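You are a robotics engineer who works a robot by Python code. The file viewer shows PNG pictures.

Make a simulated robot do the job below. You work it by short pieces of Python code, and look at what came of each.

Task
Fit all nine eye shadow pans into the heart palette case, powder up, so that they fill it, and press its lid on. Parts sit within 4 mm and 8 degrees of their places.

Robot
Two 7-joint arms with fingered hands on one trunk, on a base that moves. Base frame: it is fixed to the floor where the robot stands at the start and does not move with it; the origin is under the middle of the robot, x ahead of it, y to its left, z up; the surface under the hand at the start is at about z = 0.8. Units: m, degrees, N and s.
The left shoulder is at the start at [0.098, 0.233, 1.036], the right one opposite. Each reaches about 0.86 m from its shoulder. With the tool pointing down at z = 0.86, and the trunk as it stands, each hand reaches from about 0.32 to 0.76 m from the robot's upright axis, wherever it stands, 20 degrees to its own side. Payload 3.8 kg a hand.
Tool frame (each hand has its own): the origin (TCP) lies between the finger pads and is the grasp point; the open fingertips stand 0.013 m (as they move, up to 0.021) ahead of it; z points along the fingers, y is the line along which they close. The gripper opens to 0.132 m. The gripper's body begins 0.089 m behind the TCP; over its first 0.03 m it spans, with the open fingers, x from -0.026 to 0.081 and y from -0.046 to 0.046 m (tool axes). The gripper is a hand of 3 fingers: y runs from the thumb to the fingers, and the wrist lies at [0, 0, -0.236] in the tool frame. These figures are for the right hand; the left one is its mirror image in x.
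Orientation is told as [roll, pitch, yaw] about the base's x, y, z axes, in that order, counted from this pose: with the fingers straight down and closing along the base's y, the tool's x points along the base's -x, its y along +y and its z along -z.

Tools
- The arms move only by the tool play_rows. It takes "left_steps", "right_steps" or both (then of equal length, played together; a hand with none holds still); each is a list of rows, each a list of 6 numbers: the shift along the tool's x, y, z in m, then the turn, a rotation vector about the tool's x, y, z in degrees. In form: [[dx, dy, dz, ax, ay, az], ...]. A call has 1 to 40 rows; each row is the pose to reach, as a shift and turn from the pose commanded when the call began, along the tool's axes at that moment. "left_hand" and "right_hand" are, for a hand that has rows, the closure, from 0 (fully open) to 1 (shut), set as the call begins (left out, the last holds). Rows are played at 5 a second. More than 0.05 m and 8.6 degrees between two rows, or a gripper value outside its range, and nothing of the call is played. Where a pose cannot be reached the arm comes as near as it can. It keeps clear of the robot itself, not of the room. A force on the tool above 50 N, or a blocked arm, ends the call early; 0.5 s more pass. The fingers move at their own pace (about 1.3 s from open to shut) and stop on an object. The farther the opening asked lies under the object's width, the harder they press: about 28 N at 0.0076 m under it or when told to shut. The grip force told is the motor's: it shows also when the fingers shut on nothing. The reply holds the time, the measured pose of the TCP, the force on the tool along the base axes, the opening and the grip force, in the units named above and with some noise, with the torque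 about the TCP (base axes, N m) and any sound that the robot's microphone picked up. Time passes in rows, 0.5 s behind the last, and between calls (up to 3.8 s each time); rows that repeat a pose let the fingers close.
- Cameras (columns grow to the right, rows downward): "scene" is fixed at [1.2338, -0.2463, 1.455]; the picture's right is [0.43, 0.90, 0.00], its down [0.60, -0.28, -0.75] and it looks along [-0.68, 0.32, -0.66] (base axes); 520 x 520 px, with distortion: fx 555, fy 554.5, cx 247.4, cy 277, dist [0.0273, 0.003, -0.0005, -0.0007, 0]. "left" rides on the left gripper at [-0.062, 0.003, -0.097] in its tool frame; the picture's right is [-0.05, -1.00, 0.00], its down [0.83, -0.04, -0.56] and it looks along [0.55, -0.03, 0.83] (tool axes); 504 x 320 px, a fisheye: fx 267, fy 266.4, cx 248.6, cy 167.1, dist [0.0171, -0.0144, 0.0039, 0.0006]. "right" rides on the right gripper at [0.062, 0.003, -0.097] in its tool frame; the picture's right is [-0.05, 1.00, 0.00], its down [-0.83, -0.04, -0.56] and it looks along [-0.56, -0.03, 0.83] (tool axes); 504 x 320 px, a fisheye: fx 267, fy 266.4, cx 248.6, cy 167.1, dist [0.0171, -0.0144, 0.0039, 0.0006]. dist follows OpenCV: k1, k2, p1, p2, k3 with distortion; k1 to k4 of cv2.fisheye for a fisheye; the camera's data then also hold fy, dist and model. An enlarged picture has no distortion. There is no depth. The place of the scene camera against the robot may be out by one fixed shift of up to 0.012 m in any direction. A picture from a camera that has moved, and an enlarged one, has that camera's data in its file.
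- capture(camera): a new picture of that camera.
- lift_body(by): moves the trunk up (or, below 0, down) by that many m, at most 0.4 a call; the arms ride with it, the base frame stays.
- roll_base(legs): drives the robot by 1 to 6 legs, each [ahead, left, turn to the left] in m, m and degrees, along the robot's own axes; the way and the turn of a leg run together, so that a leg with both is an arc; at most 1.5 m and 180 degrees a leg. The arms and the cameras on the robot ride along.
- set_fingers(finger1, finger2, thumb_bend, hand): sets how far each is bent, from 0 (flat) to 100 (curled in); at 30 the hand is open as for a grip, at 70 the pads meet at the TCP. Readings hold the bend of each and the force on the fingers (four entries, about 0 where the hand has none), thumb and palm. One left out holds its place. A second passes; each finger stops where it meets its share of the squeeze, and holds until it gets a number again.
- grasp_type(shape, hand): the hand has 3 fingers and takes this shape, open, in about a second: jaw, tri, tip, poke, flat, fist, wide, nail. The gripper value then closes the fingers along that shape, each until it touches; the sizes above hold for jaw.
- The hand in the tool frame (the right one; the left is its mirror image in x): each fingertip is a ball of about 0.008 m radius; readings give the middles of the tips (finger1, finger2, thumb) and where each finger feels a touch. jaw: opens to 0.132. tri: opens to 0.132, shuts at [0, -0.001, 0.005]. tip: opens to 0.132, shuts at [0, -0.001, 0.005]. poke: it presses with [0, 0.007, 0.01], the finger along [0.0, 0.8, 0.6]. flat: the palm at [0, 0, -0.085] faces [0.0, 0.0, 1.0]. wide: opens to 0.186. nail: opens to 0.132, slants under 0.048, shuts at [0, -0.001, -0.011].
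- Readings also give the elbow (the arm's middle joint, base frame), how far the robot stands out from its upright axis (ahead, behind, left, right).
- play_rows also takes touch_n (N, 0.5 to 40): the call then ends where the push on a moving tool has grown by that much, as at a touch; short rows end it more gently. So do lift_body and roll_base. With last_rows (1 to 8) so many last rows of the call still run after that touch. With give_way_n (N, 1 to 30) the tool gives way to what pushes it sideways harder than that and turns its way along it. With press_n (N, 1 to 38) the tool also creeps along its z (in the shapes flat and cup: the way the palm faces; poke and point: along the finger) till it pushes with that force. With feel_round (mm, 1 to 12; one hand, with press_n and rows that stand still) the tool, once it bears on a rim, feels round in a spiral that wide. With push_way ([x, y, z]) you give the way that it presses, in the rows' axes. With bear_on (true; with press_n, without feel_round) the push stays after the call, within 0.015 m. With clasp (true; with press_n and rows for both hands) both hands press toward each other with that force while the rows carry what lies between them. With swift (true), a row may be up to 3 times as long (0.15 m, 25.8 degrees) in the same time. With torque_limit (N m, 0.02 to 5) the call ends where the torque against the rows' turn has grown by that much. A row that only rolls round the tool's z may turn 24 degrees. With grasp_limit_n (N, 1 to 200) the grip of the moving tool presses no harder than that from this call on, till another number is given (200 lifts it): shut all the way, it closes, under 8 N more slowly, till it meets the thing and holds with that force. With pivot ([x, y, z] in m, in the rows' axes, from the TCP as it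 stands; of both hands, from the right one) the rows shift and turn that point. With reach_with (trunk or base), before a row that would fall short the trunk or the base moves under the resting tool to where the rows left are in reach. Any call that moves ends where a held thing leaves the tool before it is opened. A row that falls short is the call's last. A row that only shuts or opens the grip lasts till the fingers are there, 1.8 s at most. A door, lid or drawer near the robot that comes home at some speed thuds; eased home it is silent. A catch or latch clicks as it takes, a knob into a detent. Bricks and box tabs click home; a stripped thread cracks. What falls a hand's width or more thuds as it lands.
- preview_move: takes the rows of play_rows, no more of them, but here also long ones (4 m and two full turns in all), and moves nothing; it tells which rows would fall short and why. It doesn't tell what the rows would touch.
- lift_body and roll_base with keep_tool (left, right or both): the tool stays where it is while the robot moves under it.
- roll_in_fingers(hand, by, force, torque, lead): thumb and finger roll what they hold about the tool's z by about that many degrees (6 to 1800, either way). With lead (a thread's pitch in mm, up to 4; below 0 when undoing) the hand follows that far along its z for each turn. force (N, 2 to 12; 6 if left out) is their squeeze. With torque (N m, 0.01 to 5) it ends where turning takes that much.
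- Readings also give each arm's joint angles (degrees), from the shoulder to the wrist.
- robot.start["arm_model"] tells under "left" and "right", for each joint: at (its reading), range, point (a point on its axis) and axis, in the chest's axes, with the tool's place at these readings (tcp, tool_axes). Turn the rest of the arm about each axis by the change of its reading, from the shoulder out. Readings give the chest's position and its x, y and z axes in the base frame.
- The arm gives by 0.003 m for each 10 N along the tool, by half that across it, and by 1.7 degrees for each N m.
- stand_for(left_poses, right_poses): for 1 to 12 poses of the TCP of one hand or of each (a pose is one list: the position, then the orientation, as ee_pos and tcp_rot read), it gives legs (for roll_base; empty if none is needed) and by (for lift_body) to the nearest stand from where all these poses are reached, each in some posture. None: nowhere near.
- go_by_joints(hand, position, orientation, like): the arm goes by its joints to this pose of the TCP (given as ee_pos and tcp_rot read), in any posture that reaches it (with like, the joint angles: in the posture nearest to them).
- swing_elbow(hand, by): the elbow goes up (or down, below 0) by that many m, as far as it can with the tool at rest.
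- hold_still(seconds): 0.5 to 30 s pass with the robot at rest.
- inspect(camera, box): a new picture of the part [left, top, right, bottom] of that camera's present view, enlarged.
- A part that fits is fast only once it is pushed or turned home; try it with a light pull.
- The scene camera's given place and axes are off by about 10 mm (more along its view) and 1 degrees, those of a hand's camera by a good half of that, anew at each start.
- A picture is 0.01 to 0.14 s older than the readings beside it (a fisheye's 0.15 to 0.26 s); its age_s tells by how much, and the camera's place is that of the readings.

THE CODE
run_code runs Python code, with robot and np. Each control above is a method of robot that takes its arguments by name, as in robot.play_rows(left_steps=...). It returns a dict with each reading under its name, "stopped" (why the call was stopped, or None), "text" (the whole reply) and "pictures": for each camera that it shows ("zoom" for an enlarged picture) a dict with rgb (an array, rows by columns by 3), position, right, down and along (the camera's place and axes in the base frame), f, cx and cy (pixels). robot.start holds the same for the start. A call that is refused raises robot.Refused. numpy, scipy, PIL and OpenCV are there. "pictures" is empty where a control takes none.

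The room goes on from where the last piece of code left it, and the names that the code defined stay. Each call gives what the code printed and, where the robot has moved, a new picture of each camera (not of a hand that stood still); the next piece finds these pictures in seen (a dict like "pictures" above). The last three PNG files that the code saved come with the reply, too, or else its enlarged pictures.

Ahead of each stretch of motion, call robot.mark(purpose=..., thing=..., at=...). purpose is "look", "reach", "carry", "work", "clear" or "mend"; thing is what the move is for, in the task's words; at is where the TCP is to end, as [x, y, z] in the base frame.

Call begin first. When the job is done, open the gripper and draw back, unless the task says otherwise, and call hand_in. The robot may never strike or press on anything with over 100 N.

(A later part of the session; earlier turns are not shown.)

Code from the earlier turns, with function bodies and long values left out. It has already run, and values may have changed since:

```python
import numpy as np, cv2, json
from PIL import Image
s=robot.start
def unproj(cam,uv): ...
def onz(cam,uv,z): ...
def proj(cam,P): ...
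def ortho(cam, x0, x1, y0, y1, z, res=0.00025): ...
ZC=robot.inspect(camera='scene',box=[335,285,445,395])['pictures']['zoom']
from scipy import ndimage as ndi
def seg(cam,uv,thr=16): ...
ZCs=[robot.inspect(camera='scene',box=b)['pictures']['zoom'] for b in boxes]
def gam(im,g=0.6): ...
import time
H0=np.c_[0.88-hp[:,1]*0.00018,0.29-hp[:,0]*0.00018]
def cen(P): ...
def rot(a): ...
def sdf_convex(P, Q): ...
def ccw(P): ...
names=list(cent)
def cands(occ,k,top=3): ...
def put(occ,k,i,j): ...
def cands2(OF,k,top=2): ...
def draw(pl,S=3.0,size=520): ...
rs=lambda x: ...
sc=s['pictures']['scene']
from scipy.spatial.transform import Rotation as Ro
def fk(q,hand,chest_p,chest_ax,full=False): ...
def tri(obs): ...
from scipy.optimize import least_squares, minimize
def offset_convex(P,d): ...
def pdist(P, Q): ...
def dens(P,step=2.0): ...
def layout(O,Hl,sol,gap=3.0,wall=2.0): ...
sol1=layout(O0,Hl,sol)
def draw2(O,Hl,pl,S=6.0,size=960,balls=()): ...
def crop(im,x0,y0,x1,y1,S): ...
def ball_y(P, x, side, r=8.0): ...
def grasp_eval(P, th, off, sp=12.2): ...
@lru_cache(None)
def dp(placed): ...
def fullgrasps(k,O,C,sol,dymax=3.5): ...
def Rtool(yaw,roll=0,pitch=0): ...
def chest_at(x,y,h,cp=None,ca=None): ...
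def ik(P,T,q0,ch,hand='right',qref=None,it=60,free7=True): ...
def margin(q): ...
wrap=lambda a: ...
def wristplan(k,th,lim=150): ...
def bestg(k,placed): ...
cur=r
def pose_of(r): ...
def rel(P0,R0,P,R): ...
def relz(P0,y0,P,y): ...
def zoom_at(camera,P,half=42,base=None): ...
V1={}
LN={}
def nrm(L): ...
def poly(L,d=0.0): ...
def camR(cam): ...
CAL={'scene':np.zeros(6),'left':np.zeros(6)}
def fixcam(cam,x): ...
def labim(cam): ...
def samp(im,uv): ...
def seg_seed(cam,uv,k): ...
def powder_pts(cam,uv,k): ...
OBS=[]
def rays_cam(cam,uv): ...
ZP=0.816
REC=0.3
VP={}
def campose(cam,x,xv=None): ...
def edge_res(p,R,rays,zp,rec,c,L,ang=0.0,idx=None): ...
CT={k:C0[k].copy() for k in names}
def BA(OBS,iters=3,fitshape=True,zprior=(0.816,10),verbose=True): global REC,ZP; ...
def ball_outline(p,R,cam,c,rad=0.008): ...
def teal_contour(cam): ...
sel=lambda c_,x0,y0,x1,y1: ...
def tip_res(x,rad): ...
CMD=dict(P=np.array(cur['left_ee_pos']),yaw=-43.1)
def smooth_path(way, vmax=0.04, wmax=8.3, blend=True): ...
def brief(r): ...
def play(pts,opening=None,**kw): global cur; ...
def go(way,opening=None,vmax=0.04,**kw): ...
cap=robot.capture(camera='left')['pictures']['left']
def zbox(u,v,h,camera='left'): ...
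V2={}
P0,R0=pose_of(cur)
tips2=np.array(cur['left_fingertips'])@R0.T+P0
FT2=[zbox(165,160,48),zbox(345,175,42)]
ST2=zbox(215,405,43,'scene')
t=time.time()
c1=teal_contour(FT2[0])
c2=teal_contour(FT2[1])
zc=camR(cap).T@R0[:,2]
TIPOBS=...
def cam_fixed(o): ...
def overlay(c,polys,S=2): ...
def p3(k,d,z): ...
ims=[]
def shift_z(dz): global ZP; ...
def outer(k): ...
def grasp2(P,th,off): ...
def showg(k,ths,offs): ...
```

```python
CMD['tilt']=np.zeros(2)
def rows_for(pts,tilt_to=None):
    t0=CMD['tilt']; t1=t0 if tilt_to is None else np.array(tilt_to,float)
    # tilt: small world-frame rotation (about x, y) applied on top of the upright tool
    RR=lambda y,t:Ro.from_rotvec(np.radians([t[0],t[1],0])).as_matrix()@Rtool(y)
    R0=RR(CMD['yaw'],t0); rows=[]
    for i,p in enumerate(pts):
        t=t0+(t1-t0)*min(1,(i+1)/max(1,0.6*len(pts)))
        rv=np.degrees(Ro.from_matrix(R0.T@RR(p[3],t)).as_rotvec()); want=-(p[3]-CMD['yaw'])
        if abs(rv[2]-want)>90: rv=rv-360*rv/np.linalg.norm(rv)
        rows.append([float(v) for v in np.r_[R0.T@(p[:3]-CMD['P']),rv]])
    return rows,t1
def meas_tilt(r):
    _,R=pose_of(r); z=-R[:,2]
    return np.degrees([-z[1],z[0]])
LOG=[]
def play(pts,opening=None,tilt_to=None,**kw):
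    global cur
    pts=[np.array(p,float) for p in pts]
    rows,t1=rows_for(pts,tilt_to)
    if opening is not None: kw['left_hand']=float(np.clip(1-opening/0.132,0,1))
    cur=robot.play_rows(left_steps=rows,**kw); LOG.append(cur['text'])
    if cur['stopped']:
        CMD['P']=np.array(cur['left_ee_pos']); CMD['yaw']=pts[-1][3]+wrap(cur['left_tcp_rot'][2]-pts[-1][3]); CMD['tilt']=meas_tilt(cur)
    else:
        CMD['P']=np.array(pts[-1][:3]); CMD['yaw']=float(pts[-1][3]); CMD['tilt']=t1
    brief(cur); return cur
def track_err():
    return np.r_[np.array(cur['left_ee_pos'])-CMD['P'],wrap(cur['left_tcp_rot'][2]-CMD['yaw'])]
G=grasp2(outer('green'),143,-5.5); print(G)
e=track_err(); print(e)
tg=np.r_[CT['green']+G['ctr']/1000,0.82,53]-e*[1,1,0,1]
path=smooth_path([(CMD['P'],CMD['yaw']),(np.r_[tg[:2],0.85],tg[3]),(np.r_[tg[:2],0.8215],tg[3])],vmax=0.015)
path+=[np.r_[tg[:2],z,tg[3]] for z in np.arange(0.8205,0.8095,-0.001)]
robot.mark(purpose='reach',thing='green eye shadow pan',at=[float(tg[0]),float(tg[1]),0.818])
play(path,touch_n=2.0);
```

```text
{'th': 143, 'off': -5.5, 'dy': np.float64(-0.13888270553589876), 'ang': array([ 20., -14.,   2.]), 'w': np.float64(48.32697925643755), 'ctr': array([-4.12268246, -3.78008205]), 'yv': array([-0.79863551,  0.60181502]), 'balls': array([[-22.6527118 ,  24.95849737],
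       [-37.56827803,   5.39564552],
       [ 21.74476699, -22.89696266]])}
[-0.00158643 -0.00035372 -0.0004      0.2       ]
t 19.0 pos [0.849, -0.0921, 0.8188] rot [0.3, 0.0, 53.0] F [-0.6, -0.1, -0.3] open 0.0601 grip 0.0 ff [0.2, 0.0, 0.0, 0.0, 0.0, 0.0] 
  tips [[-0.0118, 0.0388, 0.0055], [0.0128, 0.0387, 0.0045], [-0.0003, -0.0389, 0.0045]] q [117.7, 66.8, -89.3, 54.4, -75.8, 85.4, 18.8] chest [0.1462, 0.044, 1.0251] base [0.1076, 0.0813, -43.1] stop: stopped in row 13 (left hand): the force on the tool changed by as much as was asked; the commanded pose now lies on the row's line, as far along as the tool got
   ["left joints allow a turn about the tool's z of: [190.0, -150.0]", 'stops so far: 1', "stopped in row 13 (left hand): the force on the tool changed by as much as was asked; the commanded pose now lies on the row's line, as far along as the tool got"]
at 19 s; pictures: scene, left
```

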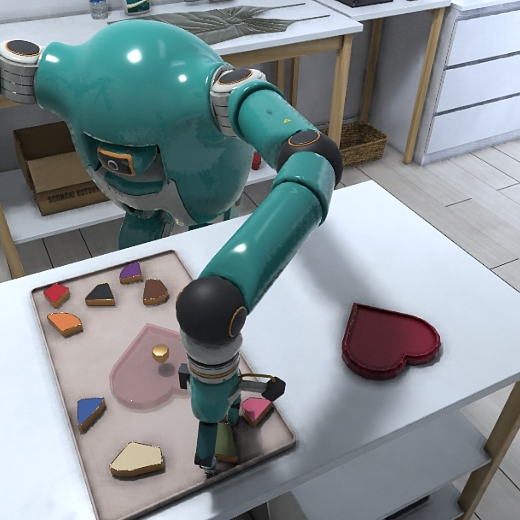

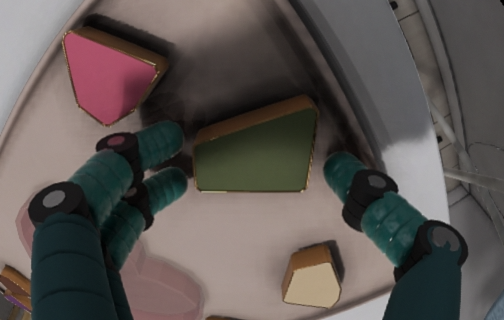

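```python
print(len(path),[round(p[2],4) for p in path]); print(cur['text'])
CMD['P']=np.r_[tg[:2],0.8188]; CMD['yaw']=tg[3]; CMD['tilt']=np.zeros(2)
cap=robot.capture(camera='left')['pictures']['left']
V3={}
for k,(u,v,h) in dict(green=(255,150,72),pink=(115,78,60),cream=(310,280,42)).items():
    V3[k]=zbox(u,v,h); Pw=onz(cap,[(u,v)],0.816)[0]
    OBS.append(dict(v='L3',kind='left',cam=V3[k],k=k,uv=powder_pts(V3[k],proj(V3[k],Pw)[0],k)))
BA(OBS,2,zprior=(0.816,0.3))
a=zbox(165,160,48); b=zbox(335,165,48); c=zbox(212,455,35,'scene')
Image.fromarray(np.hstack([gam(a['rgb'],0.6),gam(b['rgb'],0.6),c['rgb'][:504,:504]])).save('m.png')
```

```text
19 [np.float64(0.881), np.float64(0.873), np.float64(0.8609), np.float64(0.8466), np.float64(0.8341), np.float64(0.8257), np.float64(0.8215), np.float64(0.8205), np.float64(0.8195), np.float64(0.8185), np.float64(0.8175), np.float64(0.8165), np.float64(0.8155), np.float64(0.8145), np.float64(0.8135), np.float64(0.8125), np.float64(0.8115), np.float64(0.8105), np.float64(0.8095)]
t: 19.0
left_ee_pos: [0.849, -0.0921, 0.8188]
left_tcp_rot: [0.3, 0.0, 53.0]
left_ft_force: [-0.6, -0.1, -0.3]
left_wrist_torque: [-0.02, 0.0, -0.02]
left_opening: 0.0601
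left_gripper_force: 0.0
left_shape: jaw
left_bend: [52.0, 52.0, 51.0]
left_finger forces: [0.2, 0.0, 0.0, 0.0, 0.0, 0.0]
left_fingertips: [[-0.0118, 0.0388, 0.0055], [0.0128, 0.0387, 0.0045], [-0.0003, -0.0389, 0.0045]]
left_joint angles: [117.7, 66.8, -89.3, 54.4, -75.8, 85.4, 18.8]
left_elbow: [0.6588, 0.1364, 1.0703]
right_ee_pos: [0.2378, -0.3423, 1.0252]
right_tcp_rot: [-0.1, -0.1, -43.2]
right_ft_force: [0.4, -0.3, -0.5]
right_wrist_torque: [-0.04, -0.03, 0.0]
right_opening: 0.1321
right_gripper_force: 0.1
right_shape: jaw
right_bend: [30.0, 30.0, 30.0]
right_finger forces: [0.1, 0.0, 0.1, 0.0, 0.0, 0.0]
right_fingertips: [[0.0124, 0.0744, 0.005], [-0.0128, 0.074, 0.0048], [0.0, -0.0753, 0.0044]]
right_joint angles: [121.3, 80.6, -44.0, 119.4, 122.8, -115.0, -12.3]
right_elbow: [0.0071, -0.4679, 1.1229]
left joints allow a turn about the tool's z of: [190.0, -150.0]
trunk travel left (down, up): [-0.326, 0.155]
robot x, y, heading: [0.1076, 0.0813, -43.1]
stands out: [0.73, 0.283, 0.489, 0.541]
chest position: [0.1462, 0.044, 1.0251]
chest axes: [[0.626, -0.5875, -0.5128], [0.6843, 0.7292, 0.0], [0.3739, -0.3509, 0.8585]]
stops so far: 1
stopped in row 13 (left hand): the force on the tool changed by as much as was asked; the commanded pose now lies on the row's line, as far along as the tool got
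scene [ 9.85  0.75 -7.25  0.61  0.17 -0.12] 
left [-2.29 -4.63  7.27  0.09 -0.01  0.11] sd [0.17 0.26 0.3  0.02 0.03 0.04] 
zp 0.8160 (0.30) rec 0.22
{'L0': [0.09, -0.16, 0.15, -0.09, 0.06, 0.02], 'L1': [-0.01, 0.1, -0.24, 0.01, -0.04, 0.01], 'L2': [0.73, 0.35, 1.33, -0.03, -0.01, -0.06], 'L3': [-0.81, -0.3, -1.24, 0.09, 0.02, 0.03]}
[('scene', 'red', 0.057), ('scene', 'black', 0.059), ('scene', 'purple', 0.029), ('scene', 'brown', 0.08), ('scene', 'orange', 0.032), ('scene', 'blue', 0.027), ('scene', 'cream', 0.025), ('scene', 'green', 0.038), ('scene', 'pink', 0.044), ('L1', 'red', 0.023), ('L1', 'black', 0.052), ('L1', 'purple', 0.05), ('L1', 'brown', 0.084), ('L1', 'orange', 0.04), ('L0', 'red', 0.092), ('L0', 'black', 0.118), ('L0', 'purple', 0.195), ('L0', 'brown', 0.186), ('L0', 'orange', 0.107), ('L2', 'green', 0.049), ('L2', 'pink', 0.077), ('L2', 'cream', 0.019), ('L2', 'blue', 0.023), ('L3', 'green', 0.034), ('L3', 'pink', 0.027), ('L3', 'cream', 0.013)]
at 19 s; pictures: m.png
```

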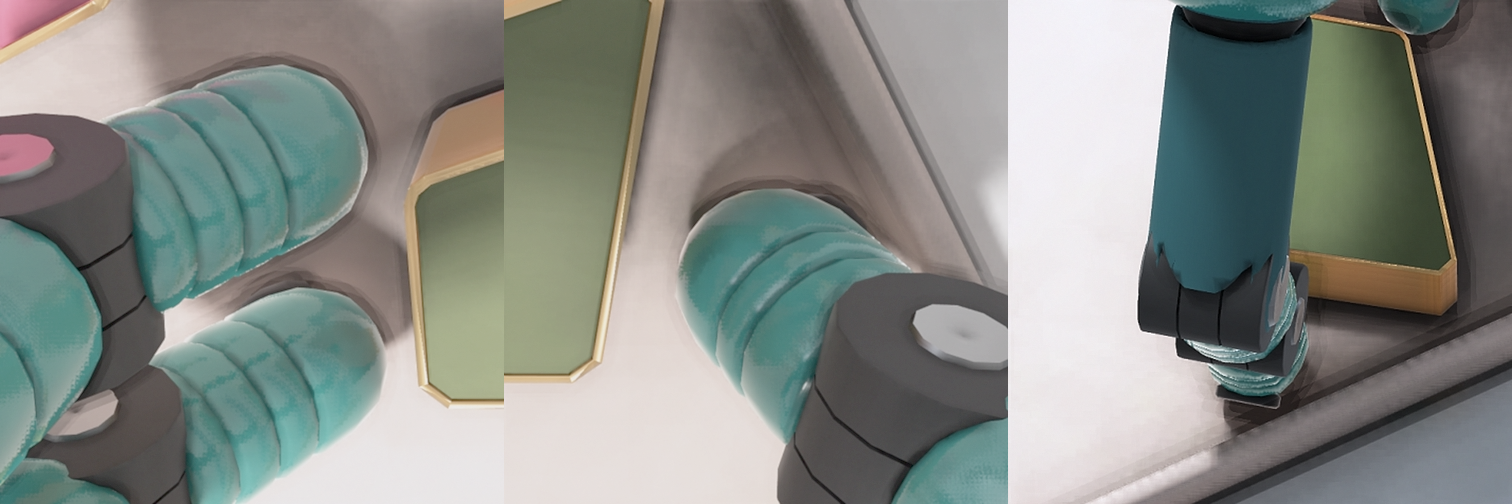

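```python
for nm,c_ in (('L2',V2['green']),('L2',V2['blue']),('FT2',FT2[1]),('L3',V3['green']),('L3',V3['cream'])):
    print(nm,c_['position'],c_['along'],c_['right'],c_['f'],c_['cx'],c_['cy'],c_['age_s'])
rr=robot.capture(camera='left'); print(rr['text']); print(rr.keys())
# fit each view's pose alone from the pans, shapes fixed
for v in ('L0','L1','L2','L3'):
    ob=[o for o in OBS if o['v']==v]
    def f_(x): return np.concatenate([edge_res(*campose(o['cam'],CAL['left'],x),o['rays'],ZP,REC,CT[o['k']],LN[o['k']])[0] for o in ob])
    so=least_squares(f_,np.zeros(6),loss='soft_l1',f_scale=0.1); print(v,so.x.round(2),np.median(np.abs(so.fun)).round(3))
for o in OBS:
    if o['v'] in('L2','L3','L1'):
        p,R=campose(o['cam'],CAL['left'])
        def f_(x): return edge_res(p,R,o['rays'],x[2]/1000,REC,x[:2]/1000,LN[o['k']],x[3])[0]
        so=least_squares(f_,np.r_[CT[o['k']]*1000,ZP*1000,0],loss='soft_l1',f_scale=0.1); print(o['v'],o['k'],so.x.round(2),np.median(np.abs(so.fun)).round(3))
```

```text
L2 [ 0.8701 -0.0418  0.9815] [-0.3053 -0.4664 -0.8303] [ 0.8391 -0.5439 -0.0031] 1130.5 158.7 619.6 0.204
L2 [ 0.8701 -0.0418  0.9815] [-0.3053 -0.4664 -0.8303] [ 0.8391 -0.5439 -0.0031] 1334.4 300.8 -310.2 0.204
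FT2 [ 0.8701 -0.0418  0.9815] [-0.3053 -0.4664 -0.8303] [ 0.8391 -0.5439 -0.0031] 1367.6 -282.9 206.2 0.204
L3 [ 0.8841 -0.0402  0.9164] [-0.3138 -0.4614 -0.8299] [ 0.8298 -0.5582 -0.0034] 879.1 228.2 314.4 0.208
L3 [ 0.8841 -0.0402  0.9164] [-0.3138 -0.4614 -0.8299] [ 0.8298 -0.5582 -0.0034] 1206.4 -70.7 -319.5 0.208
taken
dict_keys(['stopped', 'text', 'taken', 'pictures'])
L0 [ 0.6  -0.15 -0.34 -0.12  0.14  0.01] 0.121
L1 [-0.14  0.37 -0.18 -0.03 -0.06  0.03] 0.043
L2 [ 0.9   0.16  1.57  0.05  0.03 -0.09] 0.022
L3 [-0.73 -0.33 -1.41  0.08  0.11  0.04] 0.017
L1 red [ 466.86 -226.9   816.3    -0.  ] 0.02
L1 black [ 5.0125e+02 -1.5854e+02  8.1557e+02 -1.6000e-01] 0.023
L1 purple [ 4.6711e+02 -9.5610e+01  8.1754e+02  7.0000e-02] 0.021
L1 brown [ 5.3096e+02 -7.3950e+01  8.1535e+02 -1.4000e-01] 0.051
L1 orange [ 5.4196e+02 -2.2761e+02  8.1706e+02 -1.0000e-02] 0.019
L2 green [ 8.5121e+02 -8.8050e+01  8.1464e+02  1.0000e-01] 0.015
L2 pink [ 8.2359e+02 -2.6200e+01  8.1443e+02  6.0000e-02] 0.009
L2 cream [ 8.2781e+02 -1.9507e+02  8.1462e+02  9.0000e-02] 0.012
L2 blue [ 7.2573e+02 -2.3474e+02  8.1434e+02  4.0000e-02] 0.02
L3 green [ 8.5279e+02 -8.7660e+01  8.1739e+02 -1.0000e-01] 0.007
L3 pink [ 8.2356e+02 -2.4300e+01  8.1450e+02 -8.0000e-02] 0.052
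L3 cream [ 8.2925e+02 -1.9430e+02  8.1764e+02 -5.0000e-02] 0.016
at 19 s; pictures: none, as the robot has not moved
```

```python
def fit_piece(cam,k,seedP,x0,free=(0,1,2,3),pts=None):
    uv=powder_pts(cam,proj(cam,seedP)[0],k) if pts is None else pts
    rays=rays_cam(cam,uv); p,R=campose(cam,CAL['left']); x0=np.array(x0,float)
    def full(v):
        x=x0.copy(); x[list(free)]=v; return x
    def f_(v):
        x=full(v); return edge_res(p,R,rays,x[2]/1000,REC,x[:2]/1000,LN[k],x[3])[0]
    so=least_squares(f_,x0[list(free)],loss='soft_l1',f_scale=0.1)
    so=least_squares(f_,so.x,loss='cauchy',f_scale=0.08)
    return full(so.x),float(np.median(np.abs(so.fun)))
for i in range(4):
    c_=zbox(255,150,72)
    x,e_=fit_piece(c_,'green',np.r_[CT['green'],ZP],np.r_[CT['green']*1000,ZP*1000,0])
    print(c_['position'],c_['along'],c_['age_s'],x.round(2),round(e_,3))
print(seen['left']['position'],seen['left']['along'],seen['left']['age_s'])
for nm,q,cp,ee in (('L2',[124.7,68.5,-89.4,55.9,-75.3,92.0,21.6],[0.1463,0.044,1.0251],[0.8374,-0.094,0.8846]),('L3',cur['left_joint angles'],cur['chest position'],cur['left_ee_pos'])):
    print(nm,fk(q,'left',np.array(cp),cur['chest axes'])[0].round(4),ee)
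```

```text
[ 0.8841 -0.0402  0.9164] [-0.3138 -0.4614 -0.8299] 0.208 [ 8.5292e+02 -8.7300e+01  8.1783e+02 -6.0000e-02] 0.016
[ 0.8841 -0.0402  0.9164] [-0.3138 -0.4614 -0.8299] 0.208 [ 8.5291e+02 -8.7300e+01  8.1781e+02 -6.0000e-02] 0.015
[ 0.8841 -0.0402  0.9164] [-0.3138 -0.4614 -0.8299] 0.208 [ 8.5291e+02 -8.7310e+01  8.1780e+02 -6.0000e-02] 0.016
[ 0.8841 -0.0402  0.9164] [-0.3138 -0.4614 -0.8299] 0.208 [ 8.5291e+02 -8.7310e+01  8.1780e+02 -6.0000e-02] 0.016
[ 0.8841 -0.0402  0.9164] [-0.3138 -0.4614 -0.8299] 0.208
L2 [ 0.8373 -0.0939  0.8831] [0.8374, -0.094, 0.8846]
L3 [ 0.8477 -0.0929  0.8167] [0.849, -0.0921, 0.8188]
at 19 s; pictures: 094_zoom.png, 095_zoom.png, 096_zoom.png
```

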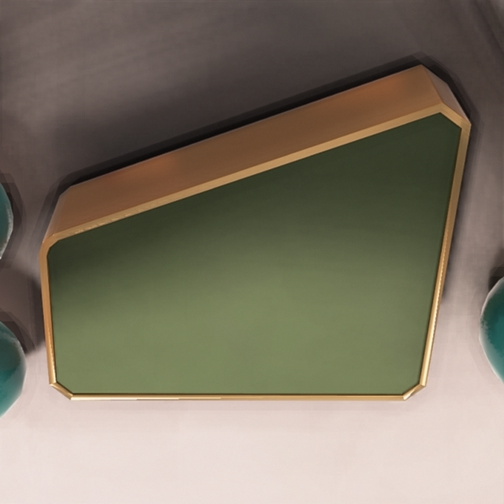

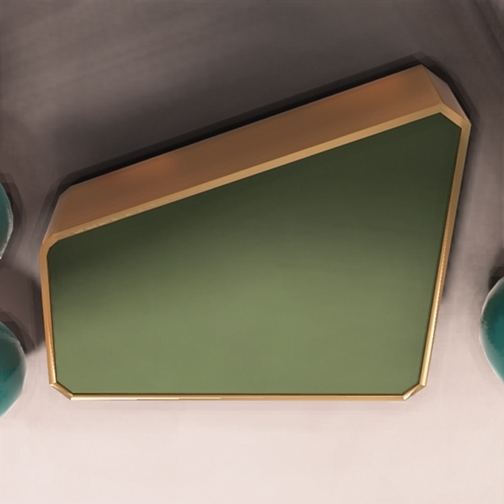

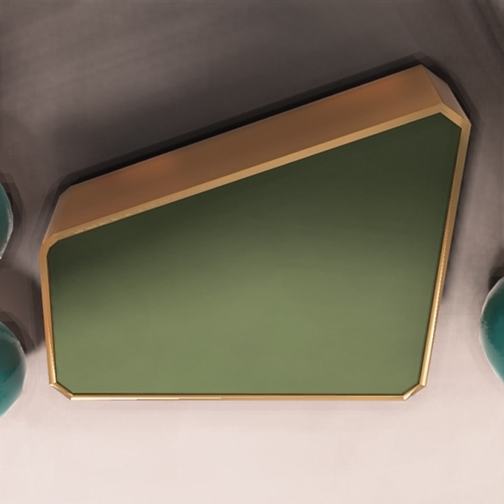

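```python
tgt=np.r_[np.array([0.8525,-0.0877])+G['ctr']/1000,0.8215,52.8]
print(tgt)
play([tgt]*5)
c_=zbox(255,148,72)
x,e_=fit_piece(c_,'green',np.r_[CT['green'],ZP],np.r_[CT['green']*1000,ZP*1000,0])
np.set_printoptions(suppress=True,linewidth=200)
print(c_['position'],c_['along'],c_['age_s'],x.round(2),round(e_,3))
```

```text
[ 0.84837732 -0.09148008  0.8215     52.8       ]
t 20.0 pos [0.8468, -0.092, 0.8203] rot [0.2, 0.1, 53.0] F [-0.7, -0.5, 0.0] open 0.0601 grip 0.1 ff [0.0, 0.0, 0.0, 0.1, 0.0, 0.0] 
  tips [[-0.0118, 0.0388, 0.0055], [0.0128, 0.0387, 0.0045], [-0.0003, -0.0389, 0.0045]] q [117.9, 67.2, -89.3, 54.9, -75.9, 85.6, 19.1] chest [0.1463, 0.044, 1.0251] base [0.1076, 0.0813, -43.1] stop: None
   ["left joints allow a turn about the tool's z of: [190.0, -150.0]", 'stops so far: 1']
[ 0.8834 -0.0397  0.9186] [-0.3131 -0.4614 -0.8301] 0.217 [853.19 -87.3  817.48   0.04] 0.025
at 20 s; pictures: scene, 098_zoom.png
```

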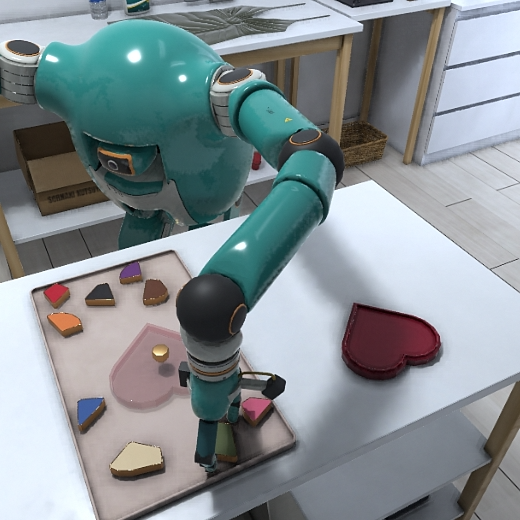

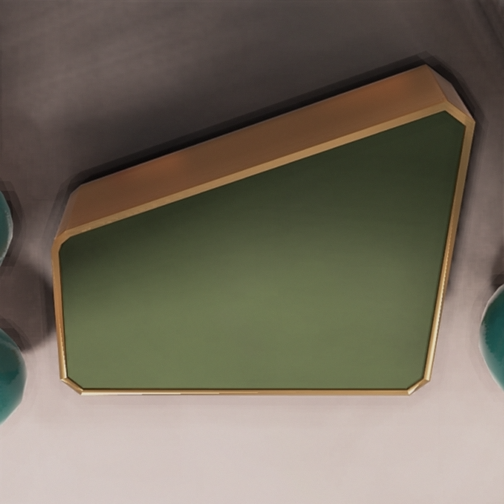

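```python
robot.mark(purpose='reach',thing='green eye shadow pan',at=[float(v) for v in tgt[:3]])
play([tgt]*3,opening=0.0,grasp_limit_n=9)
c_=zbox(255,148,72)
x,e_=fit_piece(c_,'green',np.r_[CT['green'],ZP],np.r_[CT['green']*1000,ZP*1000,0])
print(c_['position'],c_['along'],c_['age_s'],x.round(2),round(e_,3))
print(cur['text'])
```

```text
t 21.6 pos [0.8468, -0.092, 0.8201] rot [0.2, 0.1, 53.0] F [0.2, -0.3, 0.1] open 0.0442 grip 9.4 ff [4.4, 4.6, 0.1, 0.1, 9.0, 0.0] 
  tips [[-0.0118, 0.0296, 0.005], [0.0122, 0.0303, 0.004], [-0.0001, -0.0311, 0.0039]] q [117.9, 67.2, -89.3, 54.9, -75.9, 85.5, 19.1] chest [0.1463, 0.044, 1.0251] base [0.1076, 0.0813, -43.1] stop: None
   ["left joints allow a turn about the tool's z of: [190.0, -150.0]", 'stops so far: 1']
[ 0.8834 -0.0398  0.9184] [-0.3132 -0.4614 -0.8301] 0.221 [853.28 -87.73 817.11  -0.27] 0.014
t: 21.6
left_ee_pos: [0.8468, -0.092, 0.8201]
left_tcp_rot: [0.2, 0.1, 53.0]
left_ft_force: [0.2, -0.3, 0.1]
left_mean force: [0.09, -0.22, 0.24]
left_wrist_torque: [0.01, -0.02, -0.02]
left_opening: 0.0442
left_gripper_force: 9.4
left_shape: jaw
left_bend: [57.0, 57.0, 57.0]
left_finger forces: [4.4, 4.6, 0.1, 0.1, 9.0, 0.0]
left_fingertips: [[-0.0118, 0.0296, 0.005], [0.0122, 0.0303, 0.004], [-0.0001, -0.0311, 0.0039]]
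left_touch: [[-0.0106, 0.0248, 0.0047], [0.0092, 0.0248, 0.005], [0.0006, -0.025, 0.004]]
left_joint angles: [117.9, 67.2, -89.3, 54.9, -75.9, 85.5, 19.1]
left_elbow: [0.6595, 0.1382, 1.0728]
right_ee_pos: [0.2379, -0.3423, 1.0252]
right_tcp_rot: [-0.1, -0.1, -43.2]
right_ft_force: [0.4, -1.1, 0.7]
right_mean force: [-0.07, 0.02, -0.15]
right_wrist_torque: [-0.01, 0.02, -0.02]
right_opening: 0.1321
right_gripper_force: 0.0
right_shape: jaw
right_bend: [30.0, 30.0, 30.0]
right_finger forces: [0.0, 0.0, 0.1, 0.1, 0.0, 0.0]
right_fingertips: [[0.0124, 0.0744, 0.005], [-0.0128, 0.074, 0.0048], [0.0, -0.0753, 0.0044]]
right_joint angles: [121.3, 80.6, -44.0, 119.4, 122.8, -115.0, -12.3]
right_elbow: [0.0071, -0.4679, 1.1229]
left joints allow a turn about the tool's z of: [190.0, -150.0]
trunk travel left (down, up): [-0.326, 0.155]
robot x, y, heading: [0.1076, 0.0813, -43.1]
stands out: [0.726, 0.283, 0.491, 0.541]
chest position: [0.1463, 0.044, 1.0251]
chest axes: [[0.626, -0.5875, -0.5129], [0.6843, 0.7292, 0.0], [0.374, -0.3509, 0.8585]]
stops so far: 1
at 22 s; pictures: scene, left, 101_zoom.png
```

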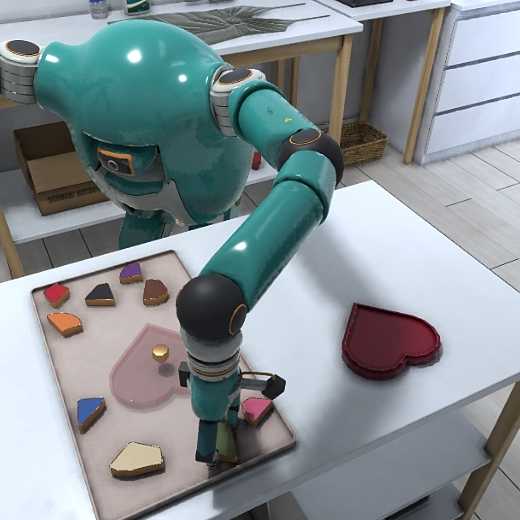

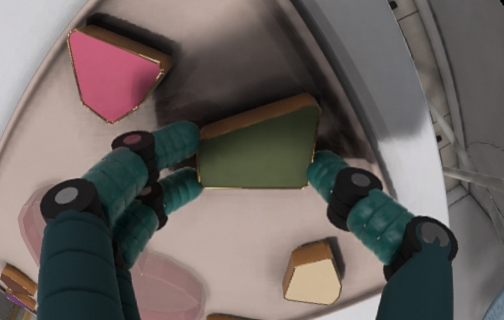

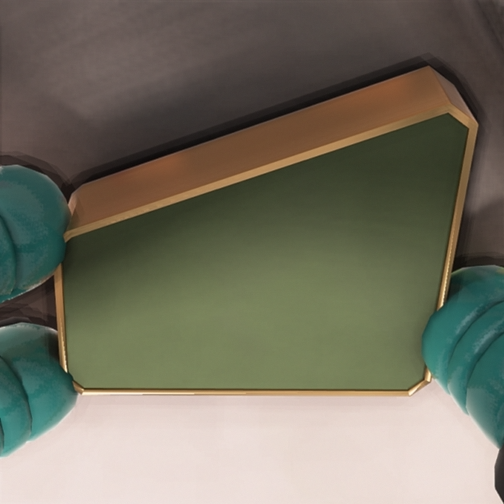

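```python
import inspect as _i
OBS=[o for o in OBS if not(o['v']=='L3' and o['k']=='pink') and o['v']!='L0']
VSIG={'L1':0.7,'L2':1.5,'L3':0.5}
def BA(OBS,iters=2,zprior=(0.8175,0.3)):
    global ZP,REC
    views=sorted({o['v'] for o in OBS if o['kind']=='left'})
    ks=[k for k in names if any(o['k']==k for o in OBS)]
    for o in OBS:
        if 'rays' not in o: o['rays']=rays_cam(o['cam'],o['uv'])
    for v in views: VP.setdefault(v,np.zeros(6))
    for it in range(iters):
        x0=[CAL['scene'],CAL['left'],[ZP*1000,REC]]+[VP[v] for v in views]+[CT[k]*1000 for k in ks]
        sh=it>0
        if sh: x0+=[LN[k][:,:2].ravel() for k in ks]
        sizes=np.cumsum([0]+[len(a) for a in x0]); x0=np.concatenate(x0); nv=len(views)
        def un(x):
            p=[x[sizes[i]:sizes[i+1]] for i in range(len(sizes)-1)]
            Ls={k:(np.c_[p[3+nv+len(ks)+i].reshape(-1,2),LN[k][:,2]] if sh else LN[k]) for i,k in enumerate(ks)}
            return dict(scene=p[0],left=p[1]),p[2][0]/1000,p[2][1],dict(zip(views,p[3:3+nv])),{k:p[3+nv+i]/1000 for i,k in enumerate(ks)},Ls
        def res(x,split=False):
            cal,zp,rec,vp,ct,Ls=un(x); r=[]
            for o in OBS:
                p,R=campose(o['cam'],cal[o['kind']],vp.get(o['v']))
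                r.append(edge_res(p,R,o['rays'],zp,rec,ct[o['k']],Ls[o['k']])[0]*(2.0 if o['v'] not in('scene','L1') else 1))
            if split: return r
            r=np.concatenate(r)/0.3
            r=np.sign(r)*np.sqrt(2*(np.sqrt(1+(r/0.4)**2)-1))*0.4
            pr=[cal['scene']/[10,10,12,1,1,1],cal['left']/[5,5,5,.6,.6,.6],[(zp-zprior[0])*1000/zprior[1],(rec-0.3)/0.3]]+[vp[v]/([VSIG.get(v,0.7)]*3+[.07]*3) for v in views]
            if sh:
                for k in ks:
                    L=Ls[k]; pr.append((ct[k]-CT[k])*1000/0.05)
                    pr.append([wrap(L[i,0]-(L[i-1,0]+((L[(i+1)%len(L),0]-L[i-1,0])%360)/2))/6 for i in range(len(L)) if L[i,2]==0])
            return np.concatenate([r]+[np.ravel(a) for a in pr])
        so=least_squares(res,x0,max_nfev=12 if sh else 25,x_scale='jac')
        cal,ZP,REC,vp,ct,Ls=un(so.x); CAL.update(cal); VP.update(vp); CT.update(ct); LN.update(Ls)
    sd=np.sqrt(np.diag(np.linalg.pinv(so.jac.T@so.jac)))
    print('scene',CAL['scene'].round(2),'sd',sd[:6].round(2),'\nleft',CAL['left'].round(2),'sd',sd[6:12].round(2),'\nzp %.4f (%.2f) rec %.2f'%(ZP,sd[12],REC))
    print({v:VP[v].round(2).tolist() for v in views})
    print([(o['v'],o['k'],round(float(np.median(np.abs(r_))),3)) for o,r_ in zip(OBS,res(so.x,True))])
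BA(OBS)
def fc(cam,kind,v=None): return cam_fixed(dict(cam=cam,kind=kind,v=v))
ZCf=fc(ZC,'scene'); Cf=fc(V1['case'],'left','L1')
huv=proj(ZC,np.c_[H0,np.full(18,0.816)])
ims=[]
for z in (0.816,0.821):
    Hw=onz(ZCf,huv,z)
    ims.append(overlay(dict(Cf,rgb=gam(Cf['rgb'])),[(Hw,(0,255,255))],2)[200:850,0:750])
print(onz(ZCf,huv,0.819)[[0,9]])
Image.fromarray(np.hstack(ims)).save('m.png')
for k in names: print(k,CT[k].round(4))
```

```text
scene [ 9.16  0.02 -2.37  0.59  0.2   0.01] sd [4.51 0.69 3.09 0.03 0.33 0.29] 
left [-3.61 -3.48  8.45  0.14 -0.12  0.22] sd [0.96 1.2  1.09 0.05 0.25 0.36] 
zp 0.8175 (0.30) rec 0.20
{'L1': [0.05, -0.0, -0.5, -0.14, 0.04, 0.05], 'L2': [1.66, 0.39, 2.36, 0.01, 0.08, -0.09], 'L3': [-0.22, -0.06, -0.1, 0.02, 0.07, 0.03]}
[('scene', 'red', 0.041), ('scene', 'black', 0.048), ('scene', 'purple', 0.041), ('scene', 'brown', 0.062), ('scene', 'orange', 0.028), ('scene', 'blue', 0.046), ('scene', 'cream', 0.024), ('scene', 'green', 0.044), ('scene', 'pink', 0.025), ('L1', 'red', 0.033), ('L1', 'black', 0.052), ('L1', 'purple', 0.029), ('L1', 'brown', 0.055), ('L1', 'orange', 0.037), ('L2', 'green', 0.026), ('L2', 'pink', 0.018), ('L2', 'cream', 0.023), ('L2', 'blue', 0.039), ('L3', 'green', 0.013), ('L3', 'cream', 0.025)]
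[[0.71274729 0.21817533 0.819     ]
 [0.83288761 0.22022561 0.819     ]]
red [ 0.4673 -0.2267]
black [ 0.502  -0.1584]
purple [ 0.4669 -0.0952]
brown [ 0.5316 -0.0741]
orange [ 0.5421 -0.2275]
blue [ 0.7265 -0.2338]
cream [ 0.8284 -0.1946]
green [ 0.852  -0.0877]
pink [ 0.8245 -0.0258]
at 22 s; pictures: m.png
```

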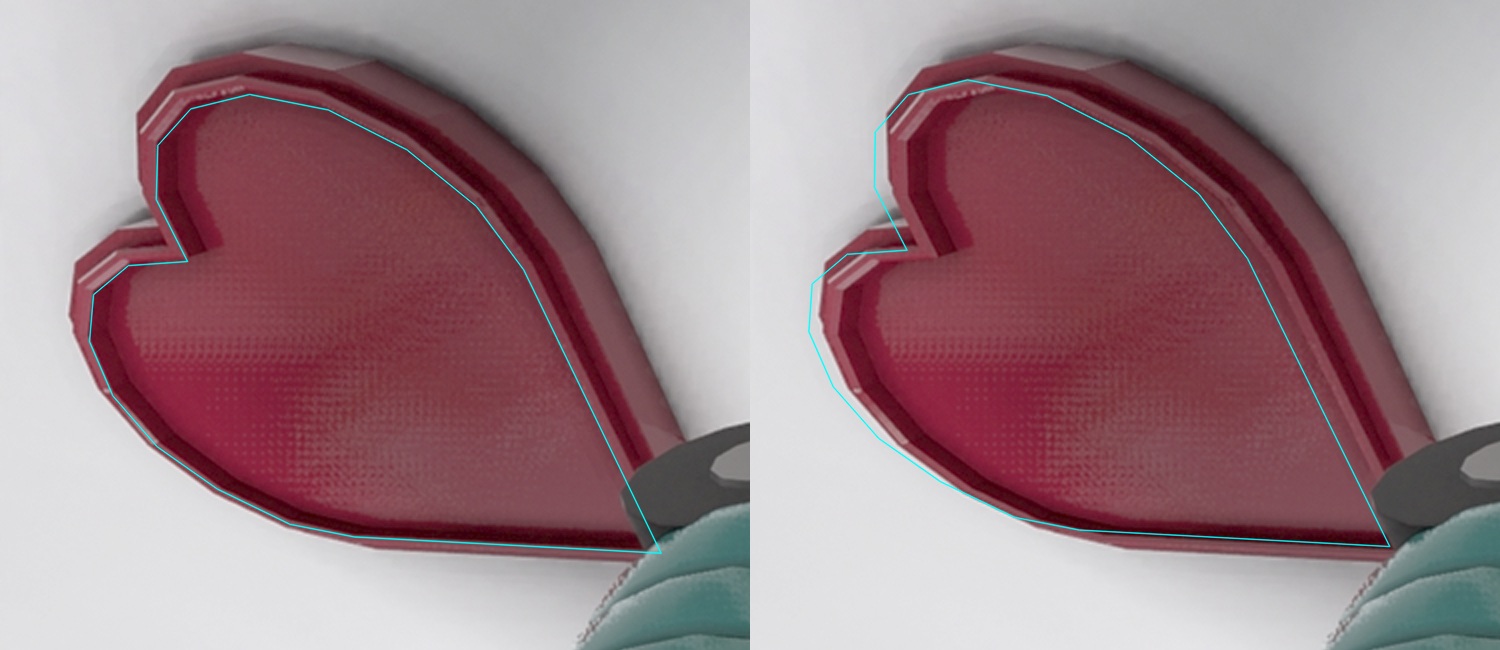

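```python
CAMOFF=np.array([-0.062,0.003,-0.097])
RCT=Rtool(-0.1).T@camR(s['pictures']['left'])   # camera axes in the tool frame (nominal)
def tool_from_cam(cam):
    Rt=camR(cam)@RCT.T; return np.array(cam['position'])-Rt@CAMOFF,Rt
def yaw_of(Rt): return np.degrees(np.arctan2(Rt[1,1],Rt[0,1]))-90
Pt,Rt=tool_from_cam(c_); print(Pt,yaw_of(Rt),CMD)
x,e_=fit_piece(c_,'green',np.r_[CT['green'],ZP],np.r_[CT['green']*1000,ZP*1000,0]); print(x)
hc1=np.array([0.770,0.222])
D=sol1['green'][0]-360-0.4-x[3]
tcp_xy=hc1+sol1['green'][1:]/1000+rot(D)@(Pt[:2]-x[:2]/1000)
yw=CMD['yaw']+D; print(tcp_xy,yw)
p0=CMD['P'].copy()
robot.mark(purpose='carry',thing='green eye shadow pan',at=[float(tcp_xy[0]),float(tcp_xy[1]),0.826])
path=smooth_path([(p0,CMD['yaw']),(p0+[0,0,0.05],CMD['yaw']),(np.r_[tcp_xy,0.895],yw),(np.r_[tcp_xy,0.868],yw)],vmax=0.035)
play(path+[path[-1]]*3);
```

```text
[ 0.84809626 -0.09130282  0.82163686] 52.955949257962914 {'P': array([ 0.84837732, -0.09148008,  0.8215    ]), 'yaw': 52.8, 'tilt': array([0., 0.])}
[852.75556257 -87.79392718 817.28888734  -0.29620683]
[0.73551314 0.22966903] -47.447830585879245
t 25.7 pos [0.7347, 0.2291, 0.866] rot [-0.1, 0.2, -47.2] F [0.0, 0.9, -0.9] open 0.0442 grip 9.0 ff [4.6, 4.5, 0.1, 0.0, 9.0, 0.0] 
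  tips [[-0.0118, 0.0296, 0.005], [0.0122, 0.0303, 0.004], [-0.0001, -0.0311, 0.0039]] q [116.9, 128.7, -89.9, 110.0, -74.9, 85.7, -87.7] chest [0.1463, 0.044, 1.0253] base [0.1076, 0.0813, -43.1] stop: None
   ["left joints allow a turn about the tool's z of: [80.0, -260.0]", 'stops so far: 1']
at 26 s; pictures: scene, left
```

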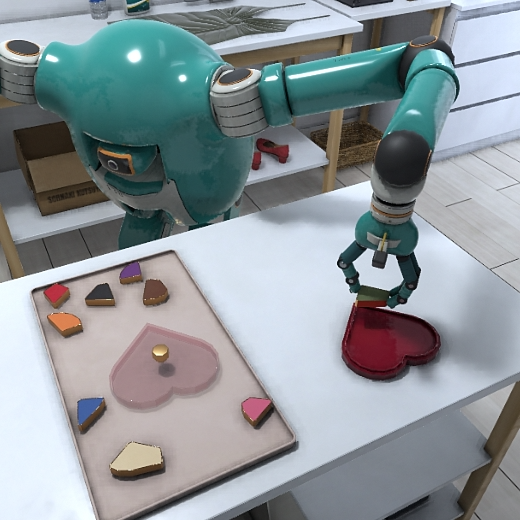

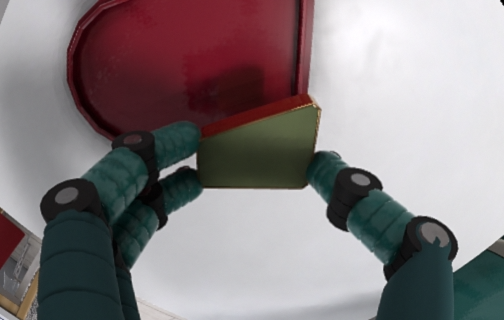

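```python
HV4=[zbox(105,50,50),zbox(110,105,50),zbox(285,55,55),zbox(190,50,50)]
GP4=zbox(255,148,72); W4=zbox(195,135,135)
Image.fromarray(np.vstack([np.hstack([gam(HV4[0]['rgb']),gam(HV4[1]['rgb'])]),np.hstack([gam(HV4[2]['rgb']),gam(HV4[3]['rgb'])])])).save('m.png')
Image.fromarray(np.hstack([GP4['rgb'],gam(W4['rgb'])])).save('c.png')
print(tool_from_cam(GP4)[0],yaw_of(tool_from_cam(GP4)[1]))
```

```text
[0.73622167 0.22915408 0.86696204] -47.37543972917007
at 26 s; pictures: m.png, c.png
```

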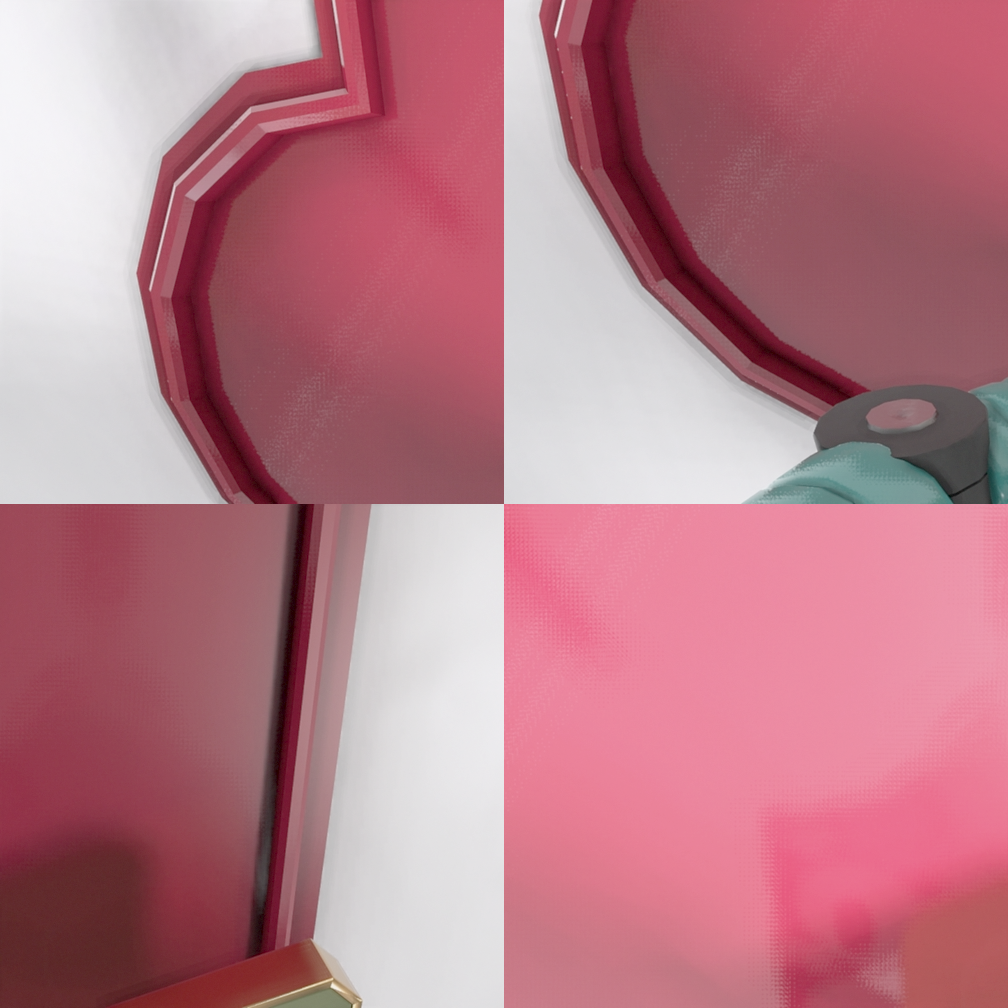

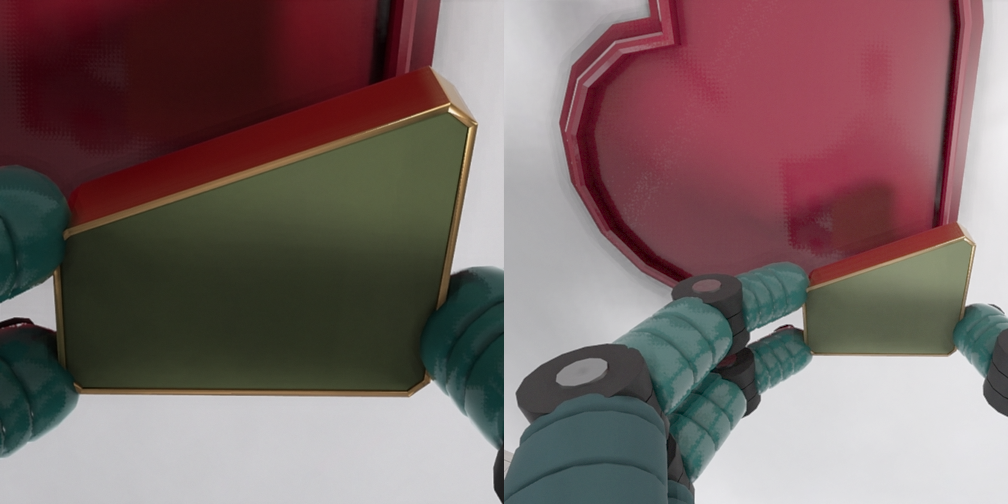

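```python
Hw=onz(ZCf,huv,0.815)[:,:2]
ax_=Hw[9]-Hw[0]; a0=np.degrees(np.arctan2(ax_[1],ax_[0])); c0=(Hw[0]+Hw[9])/2
Q=(Hw-c0)@rot(a0)*1000
half=np.array([[(Q[i,0]+Q[18-i,0])/2,(Q[i,1]-Q[18-i,1])/2] for i in range(1,9)]); print(Q.round(1).tolist())
HM=dict(x=c0[0]*1000,y=c0[1]*1000,a=a0,zr=815.0,hl=Q[9,0],half=half)
def heart(HM,d=0.0):
    h=HM['half']; P=np.vstack([[-HM['hl'],0],(h*[1,-1]),[HM['hl'],0],h[::-1]])   # ccw
    return offset_convex(P,d) if d else P
def heartw(HM,d,dz):
    P=(heart(HM,d)@rot(HM['a']).T+[HM['x'],HM['y']])/1000
    return np.c_[P,np.full(len(P),(HM['zr']+dz)/1000)]
def strips(cams,HM,ds=np.arange(-10,16,0.05)):
    out=[]; Pw=heartw(HM,0,0)
    for ci,c_ in enumerate(cams):
        im=c_['rgb'].astype(np.float32); Hh,Ww=im.shape[:2]
        for i in range(18):
            a,b=Pw[i],Pw[(i+1)%18]; L=np.linalg.norm(b-a); e=(b-a)/L; n=np.array([e[1],-e[0],0])
            for t0,t1 in ([(0.3,0.7)] if L<0.03 else [(0.12,0.3),(0.4,0.6),(0.7,0.88)]):
                pts=a+np.linspace(t0,t1,15)[:,None,None]*(b-a)+ds[None,:,None]/1000*n
                uv=proj(c_,pts.reshape(-1,3)).reshape(15,len(ds),2)
                if uv.min()<1 or uv[...,0].max()>Ww-2 or uv[...,1].max()>Hh-2: continue
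                v=pts[7,200]-c_['position']; sl=(v@n)/-v[2]
                out.append((sl,ci,i,samp(im,uv).mean(0)))
    return sorted(out,key=lambda x:x[0])
def showstrips(S,hgt=16):
    im=np.vstack([np.repeat(gam(np.clip(x[3],0,255))[None],hgt,0) for x in S]).astype(np.uint8)
    im=cv2.resize(im,None,fx=2,fy=1,interpolation=cv2.INTER_LINEAR)
    for j,x in enumerate(S): cv2.putText(im,'%.2f c%d s%d'%x[:3],(2,j*hgt+12),0,0.4,(255,255,255),1)
    for d_ in range(-10,16): im[::4,(d_+10)*40]=(0,255,255) if d_%5==0 else (0,120,120)
    return im
ZCsf=[fc(c_,'scene') for c_ in ZCs]; HV4f=[fc(c_,'left') for c_ in HV4[:3]]
Image.fromarray(np.vstack([showstrips(strips(ZCsf,HM)),showstrips(strips(HV4f,HM))])).save('m.png')
```

```text
[[-60.5, 0.0], [2.7, 62.8], [16.8, 72.2], [34.6, 74.3], [50.2, 70.9], [62.9, 61.2], [71.5, 46.5], [74.3, 29.5], [70.4, 12.9], [60.5, 0.0], [70.5, -13.3], [74.1, -29.7], [71.3, -46.3], [62.8, -61.1], [48.9, -71.4], [32.7, -75.2], [15.8, -72.7], [1.3, -63.8]]
at 26 s; pictures: m.png
```

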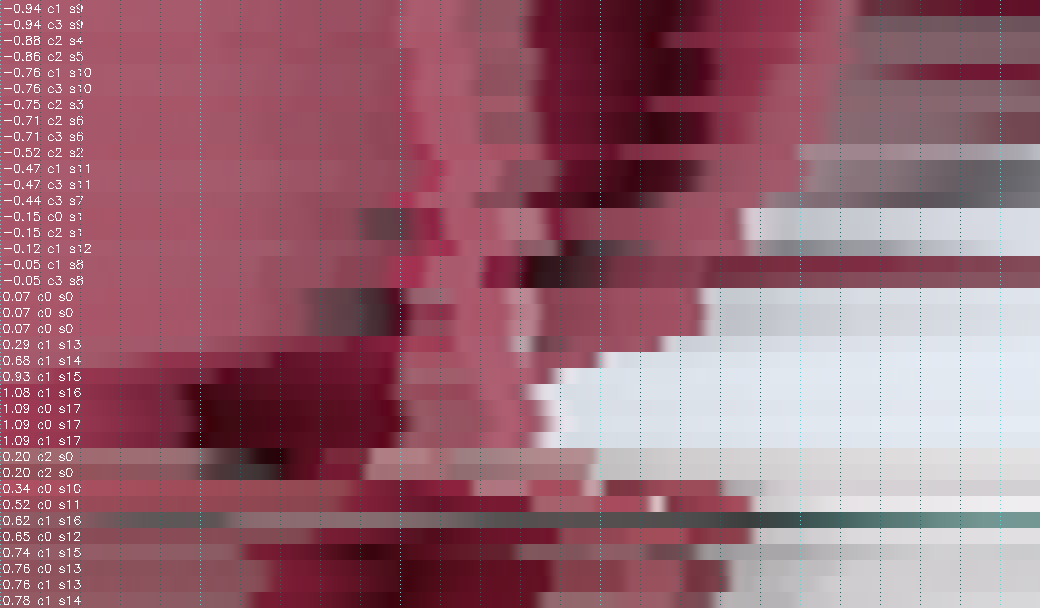

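```python
# profile: name -> [d, dz] (dz from the rim's top)
PF={'E2':[0.0,-1.0],'E3':[1.0,0.0],'E4':[2.35,0.0],'E5':[3.3,-0.9],'E7':[7.65,-4.6],'E8':[7.65,-14.0]}
HM['zr']=815.9
def isred(l): return (l[...,1]>12)&(l[...,2]<l[...,1]*0.75+2)&(l[...,2]>-12)
def isgrey(l): return (np.hypot(l[...,1],l[...,2])<12)&(l[...,0]>40)
def case_meas(cams,HM,win=1.0,which=('E7','E2','E5'),step=4.0,mask=None):
    M=[]
    for ci,c_ in enumerate(cams):
        lab=labim(c_); Hh,Ww=lab.shape[:2]; ds=np.arange(-win-0.8,win+0.801,0.04)
        for en in which:
            Pw=heartw(HM,*PF[en]); Pn=[];info=[]
            for i in range(18):
                a,b=Pw[i],Pw[(i+1)%18]; L=np.linalg.norm(b-a)*1000; e=(b-a)/L*1000; n=np.array([e[1],-e[0],0])
                for t_ in np.linspace(3.5,L-3.5,max(2,int((L-7)/step)+1)):
                    m=a+e*t_/1000; v=m-c_['position']; sl=(v@n)/-v[2]
                    if en=='E7' and not 0.03<sl<0.8: continue
                    if en=='E2' and not 0.2<sl: continue
                    if en=='E5' and not sl<-0.25: continue
                    if en=='E4' and not sl>1.25: continue
                    Pn.append(m+np.linspace(-1.5,1.5,7)[:,None,None]*e/1000+ds[None,:,None]*n/1000); info.append((i,m,n))
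            if not Pn: continue
            Pn=np.array(Pn); front=((Pn[:,3,0]-c_['position'])@c_['along'])>0.02
            uv=proj(c_,Pn.reshape(-1,3)).reshape(Pn.shape[:3]+(2,))
            for j,(i,m,n) in enumerate(info):
                u=uv[j]
                if not front[j] or u.min()<1 or u[...,0].max()>Ww-2 or u[...,1].max()>Hh-2: continue
                pr=samp(lab,u).mean(0); gl=ndi.gaussian_filter1d(pr,2.5,axis=0,order=1)
                g={'E7':-gl[:,1]+0.3*gl[:,0],'E4':-gl[:,1]+0.3*gl[:,0],'E2':gl[:,0],'E5':-gl[:,0]}[en].copy()
                g[:20]=0; g[-20:]=0; q=g.argmax()
                if q<=20 or q>=len(g)-21 or g[q]<0.35: continue
                li,lo=pr[q-14],pr[q+14]
                if en in('E7','E4'):
                    if not(isred(li) and isgrey(lo)): continue
                elif not(isred(li) and isred(lo)): continue
                dq=0.5*(g[q-1]-g[q+1])/(g[q-1]-2*g[q]+g[q+1])
                X=m+n*(ds[q]+0.04*dq)/1000
                M.append((ci,en,i,proj(c_,X)[0],X-c_['position']))
    return M
def case_res(M,cams,HM,PF,shift=None):
    r=np.zeros(len(M)); en_=np.array([m[1] for m in M]); ii=np.array([m[2] for m in M]); d=np.array([m[4] for m in M]); p=np.array([cams[m[0]]['position'] for m in M])
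    if shift is not None: p,d=shift(p,d,np.array([m[0] for m in M]))
    for en in set(en_):
        s_=en_==en; Pw=heartw(HM,*PF[en]); e=np.roll(Pw,-1,0)-Pw; n=np.c_[e[:,1],-e[:,0]]/np.hypot(e[:,0],e[:,1])[:,None]
        X=p[s_]+d[s_]*((Pw[0,2]-p[s_,2])/d[s_,2])[:,None]
        r[s_]=((X[:,:2]-Pw[ii[s_],:2])*n[ii[s_]]).sum(1)*1000
    return r
def case_fit(cams,HM,wins=(3.0,1.0,0.5),free=('x','y','a','zr'),verbose=True):
    HM=dict(HM)
    for w in wins:
        M=case_meas(cams,HM,w,('E7',) if w>1.5 else ('E7','E2','E5','E4'))
        x0=np.array([HM[k] for k in free])
        f_=lambda x:np.r_[case_res(M,cams,dict(HM,**dict(zip(free,x))),PF),(x-x0)*0.02]
        so=least_squares(f_,x0,loss='soft_l1',f_scale=0.15); so=least_squares(f_,so.x,loss='cauchy',f_scale=max(0.1,w/6))
        HM.update(zip(free,so.x))
    sd=np.sqrt(np.diag(np.linalg.inv(so.jac.T@so.jac)))*0.15
    if verbose: print('case',{k:round(float(HM[k]),2) for k in('x','y','a','zr')},'sd',sd.round(2),'n',len(M),'med',np.median(np.abs(so.fun)).round(3),'segs',sorted({m[2] for m in M}))
    return HM,M
HS,Ms=case_fit(ZCsf,HM,(1.0,0.6),free=('x','y','a'))
HH,Mh=case_fit(HV4f,HM,(4.0,3.0,1.0,0.6))
```

```text
case {'x': 769.64, 'y': 222.08, 'a': 0.77, 'zr': 815.9} sd [0.03 0.04 0.06] n 121 med 0.057 segs [0, 2, 3, 4, 5, 6, 7, 9, 10, 11, 13, 14, 15, 16, 17]
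case {'x': 771.44, 'y': 224.09, 'a': 0.53, 'zr': 817.69} sd [0.1  0.12 0.12 0.07] n 60 med 0.075 segs [0, 8, 9, 10, 11, 12, 13, 14, 15]
at 26 s; pictures: none, as the robot has not moved
```

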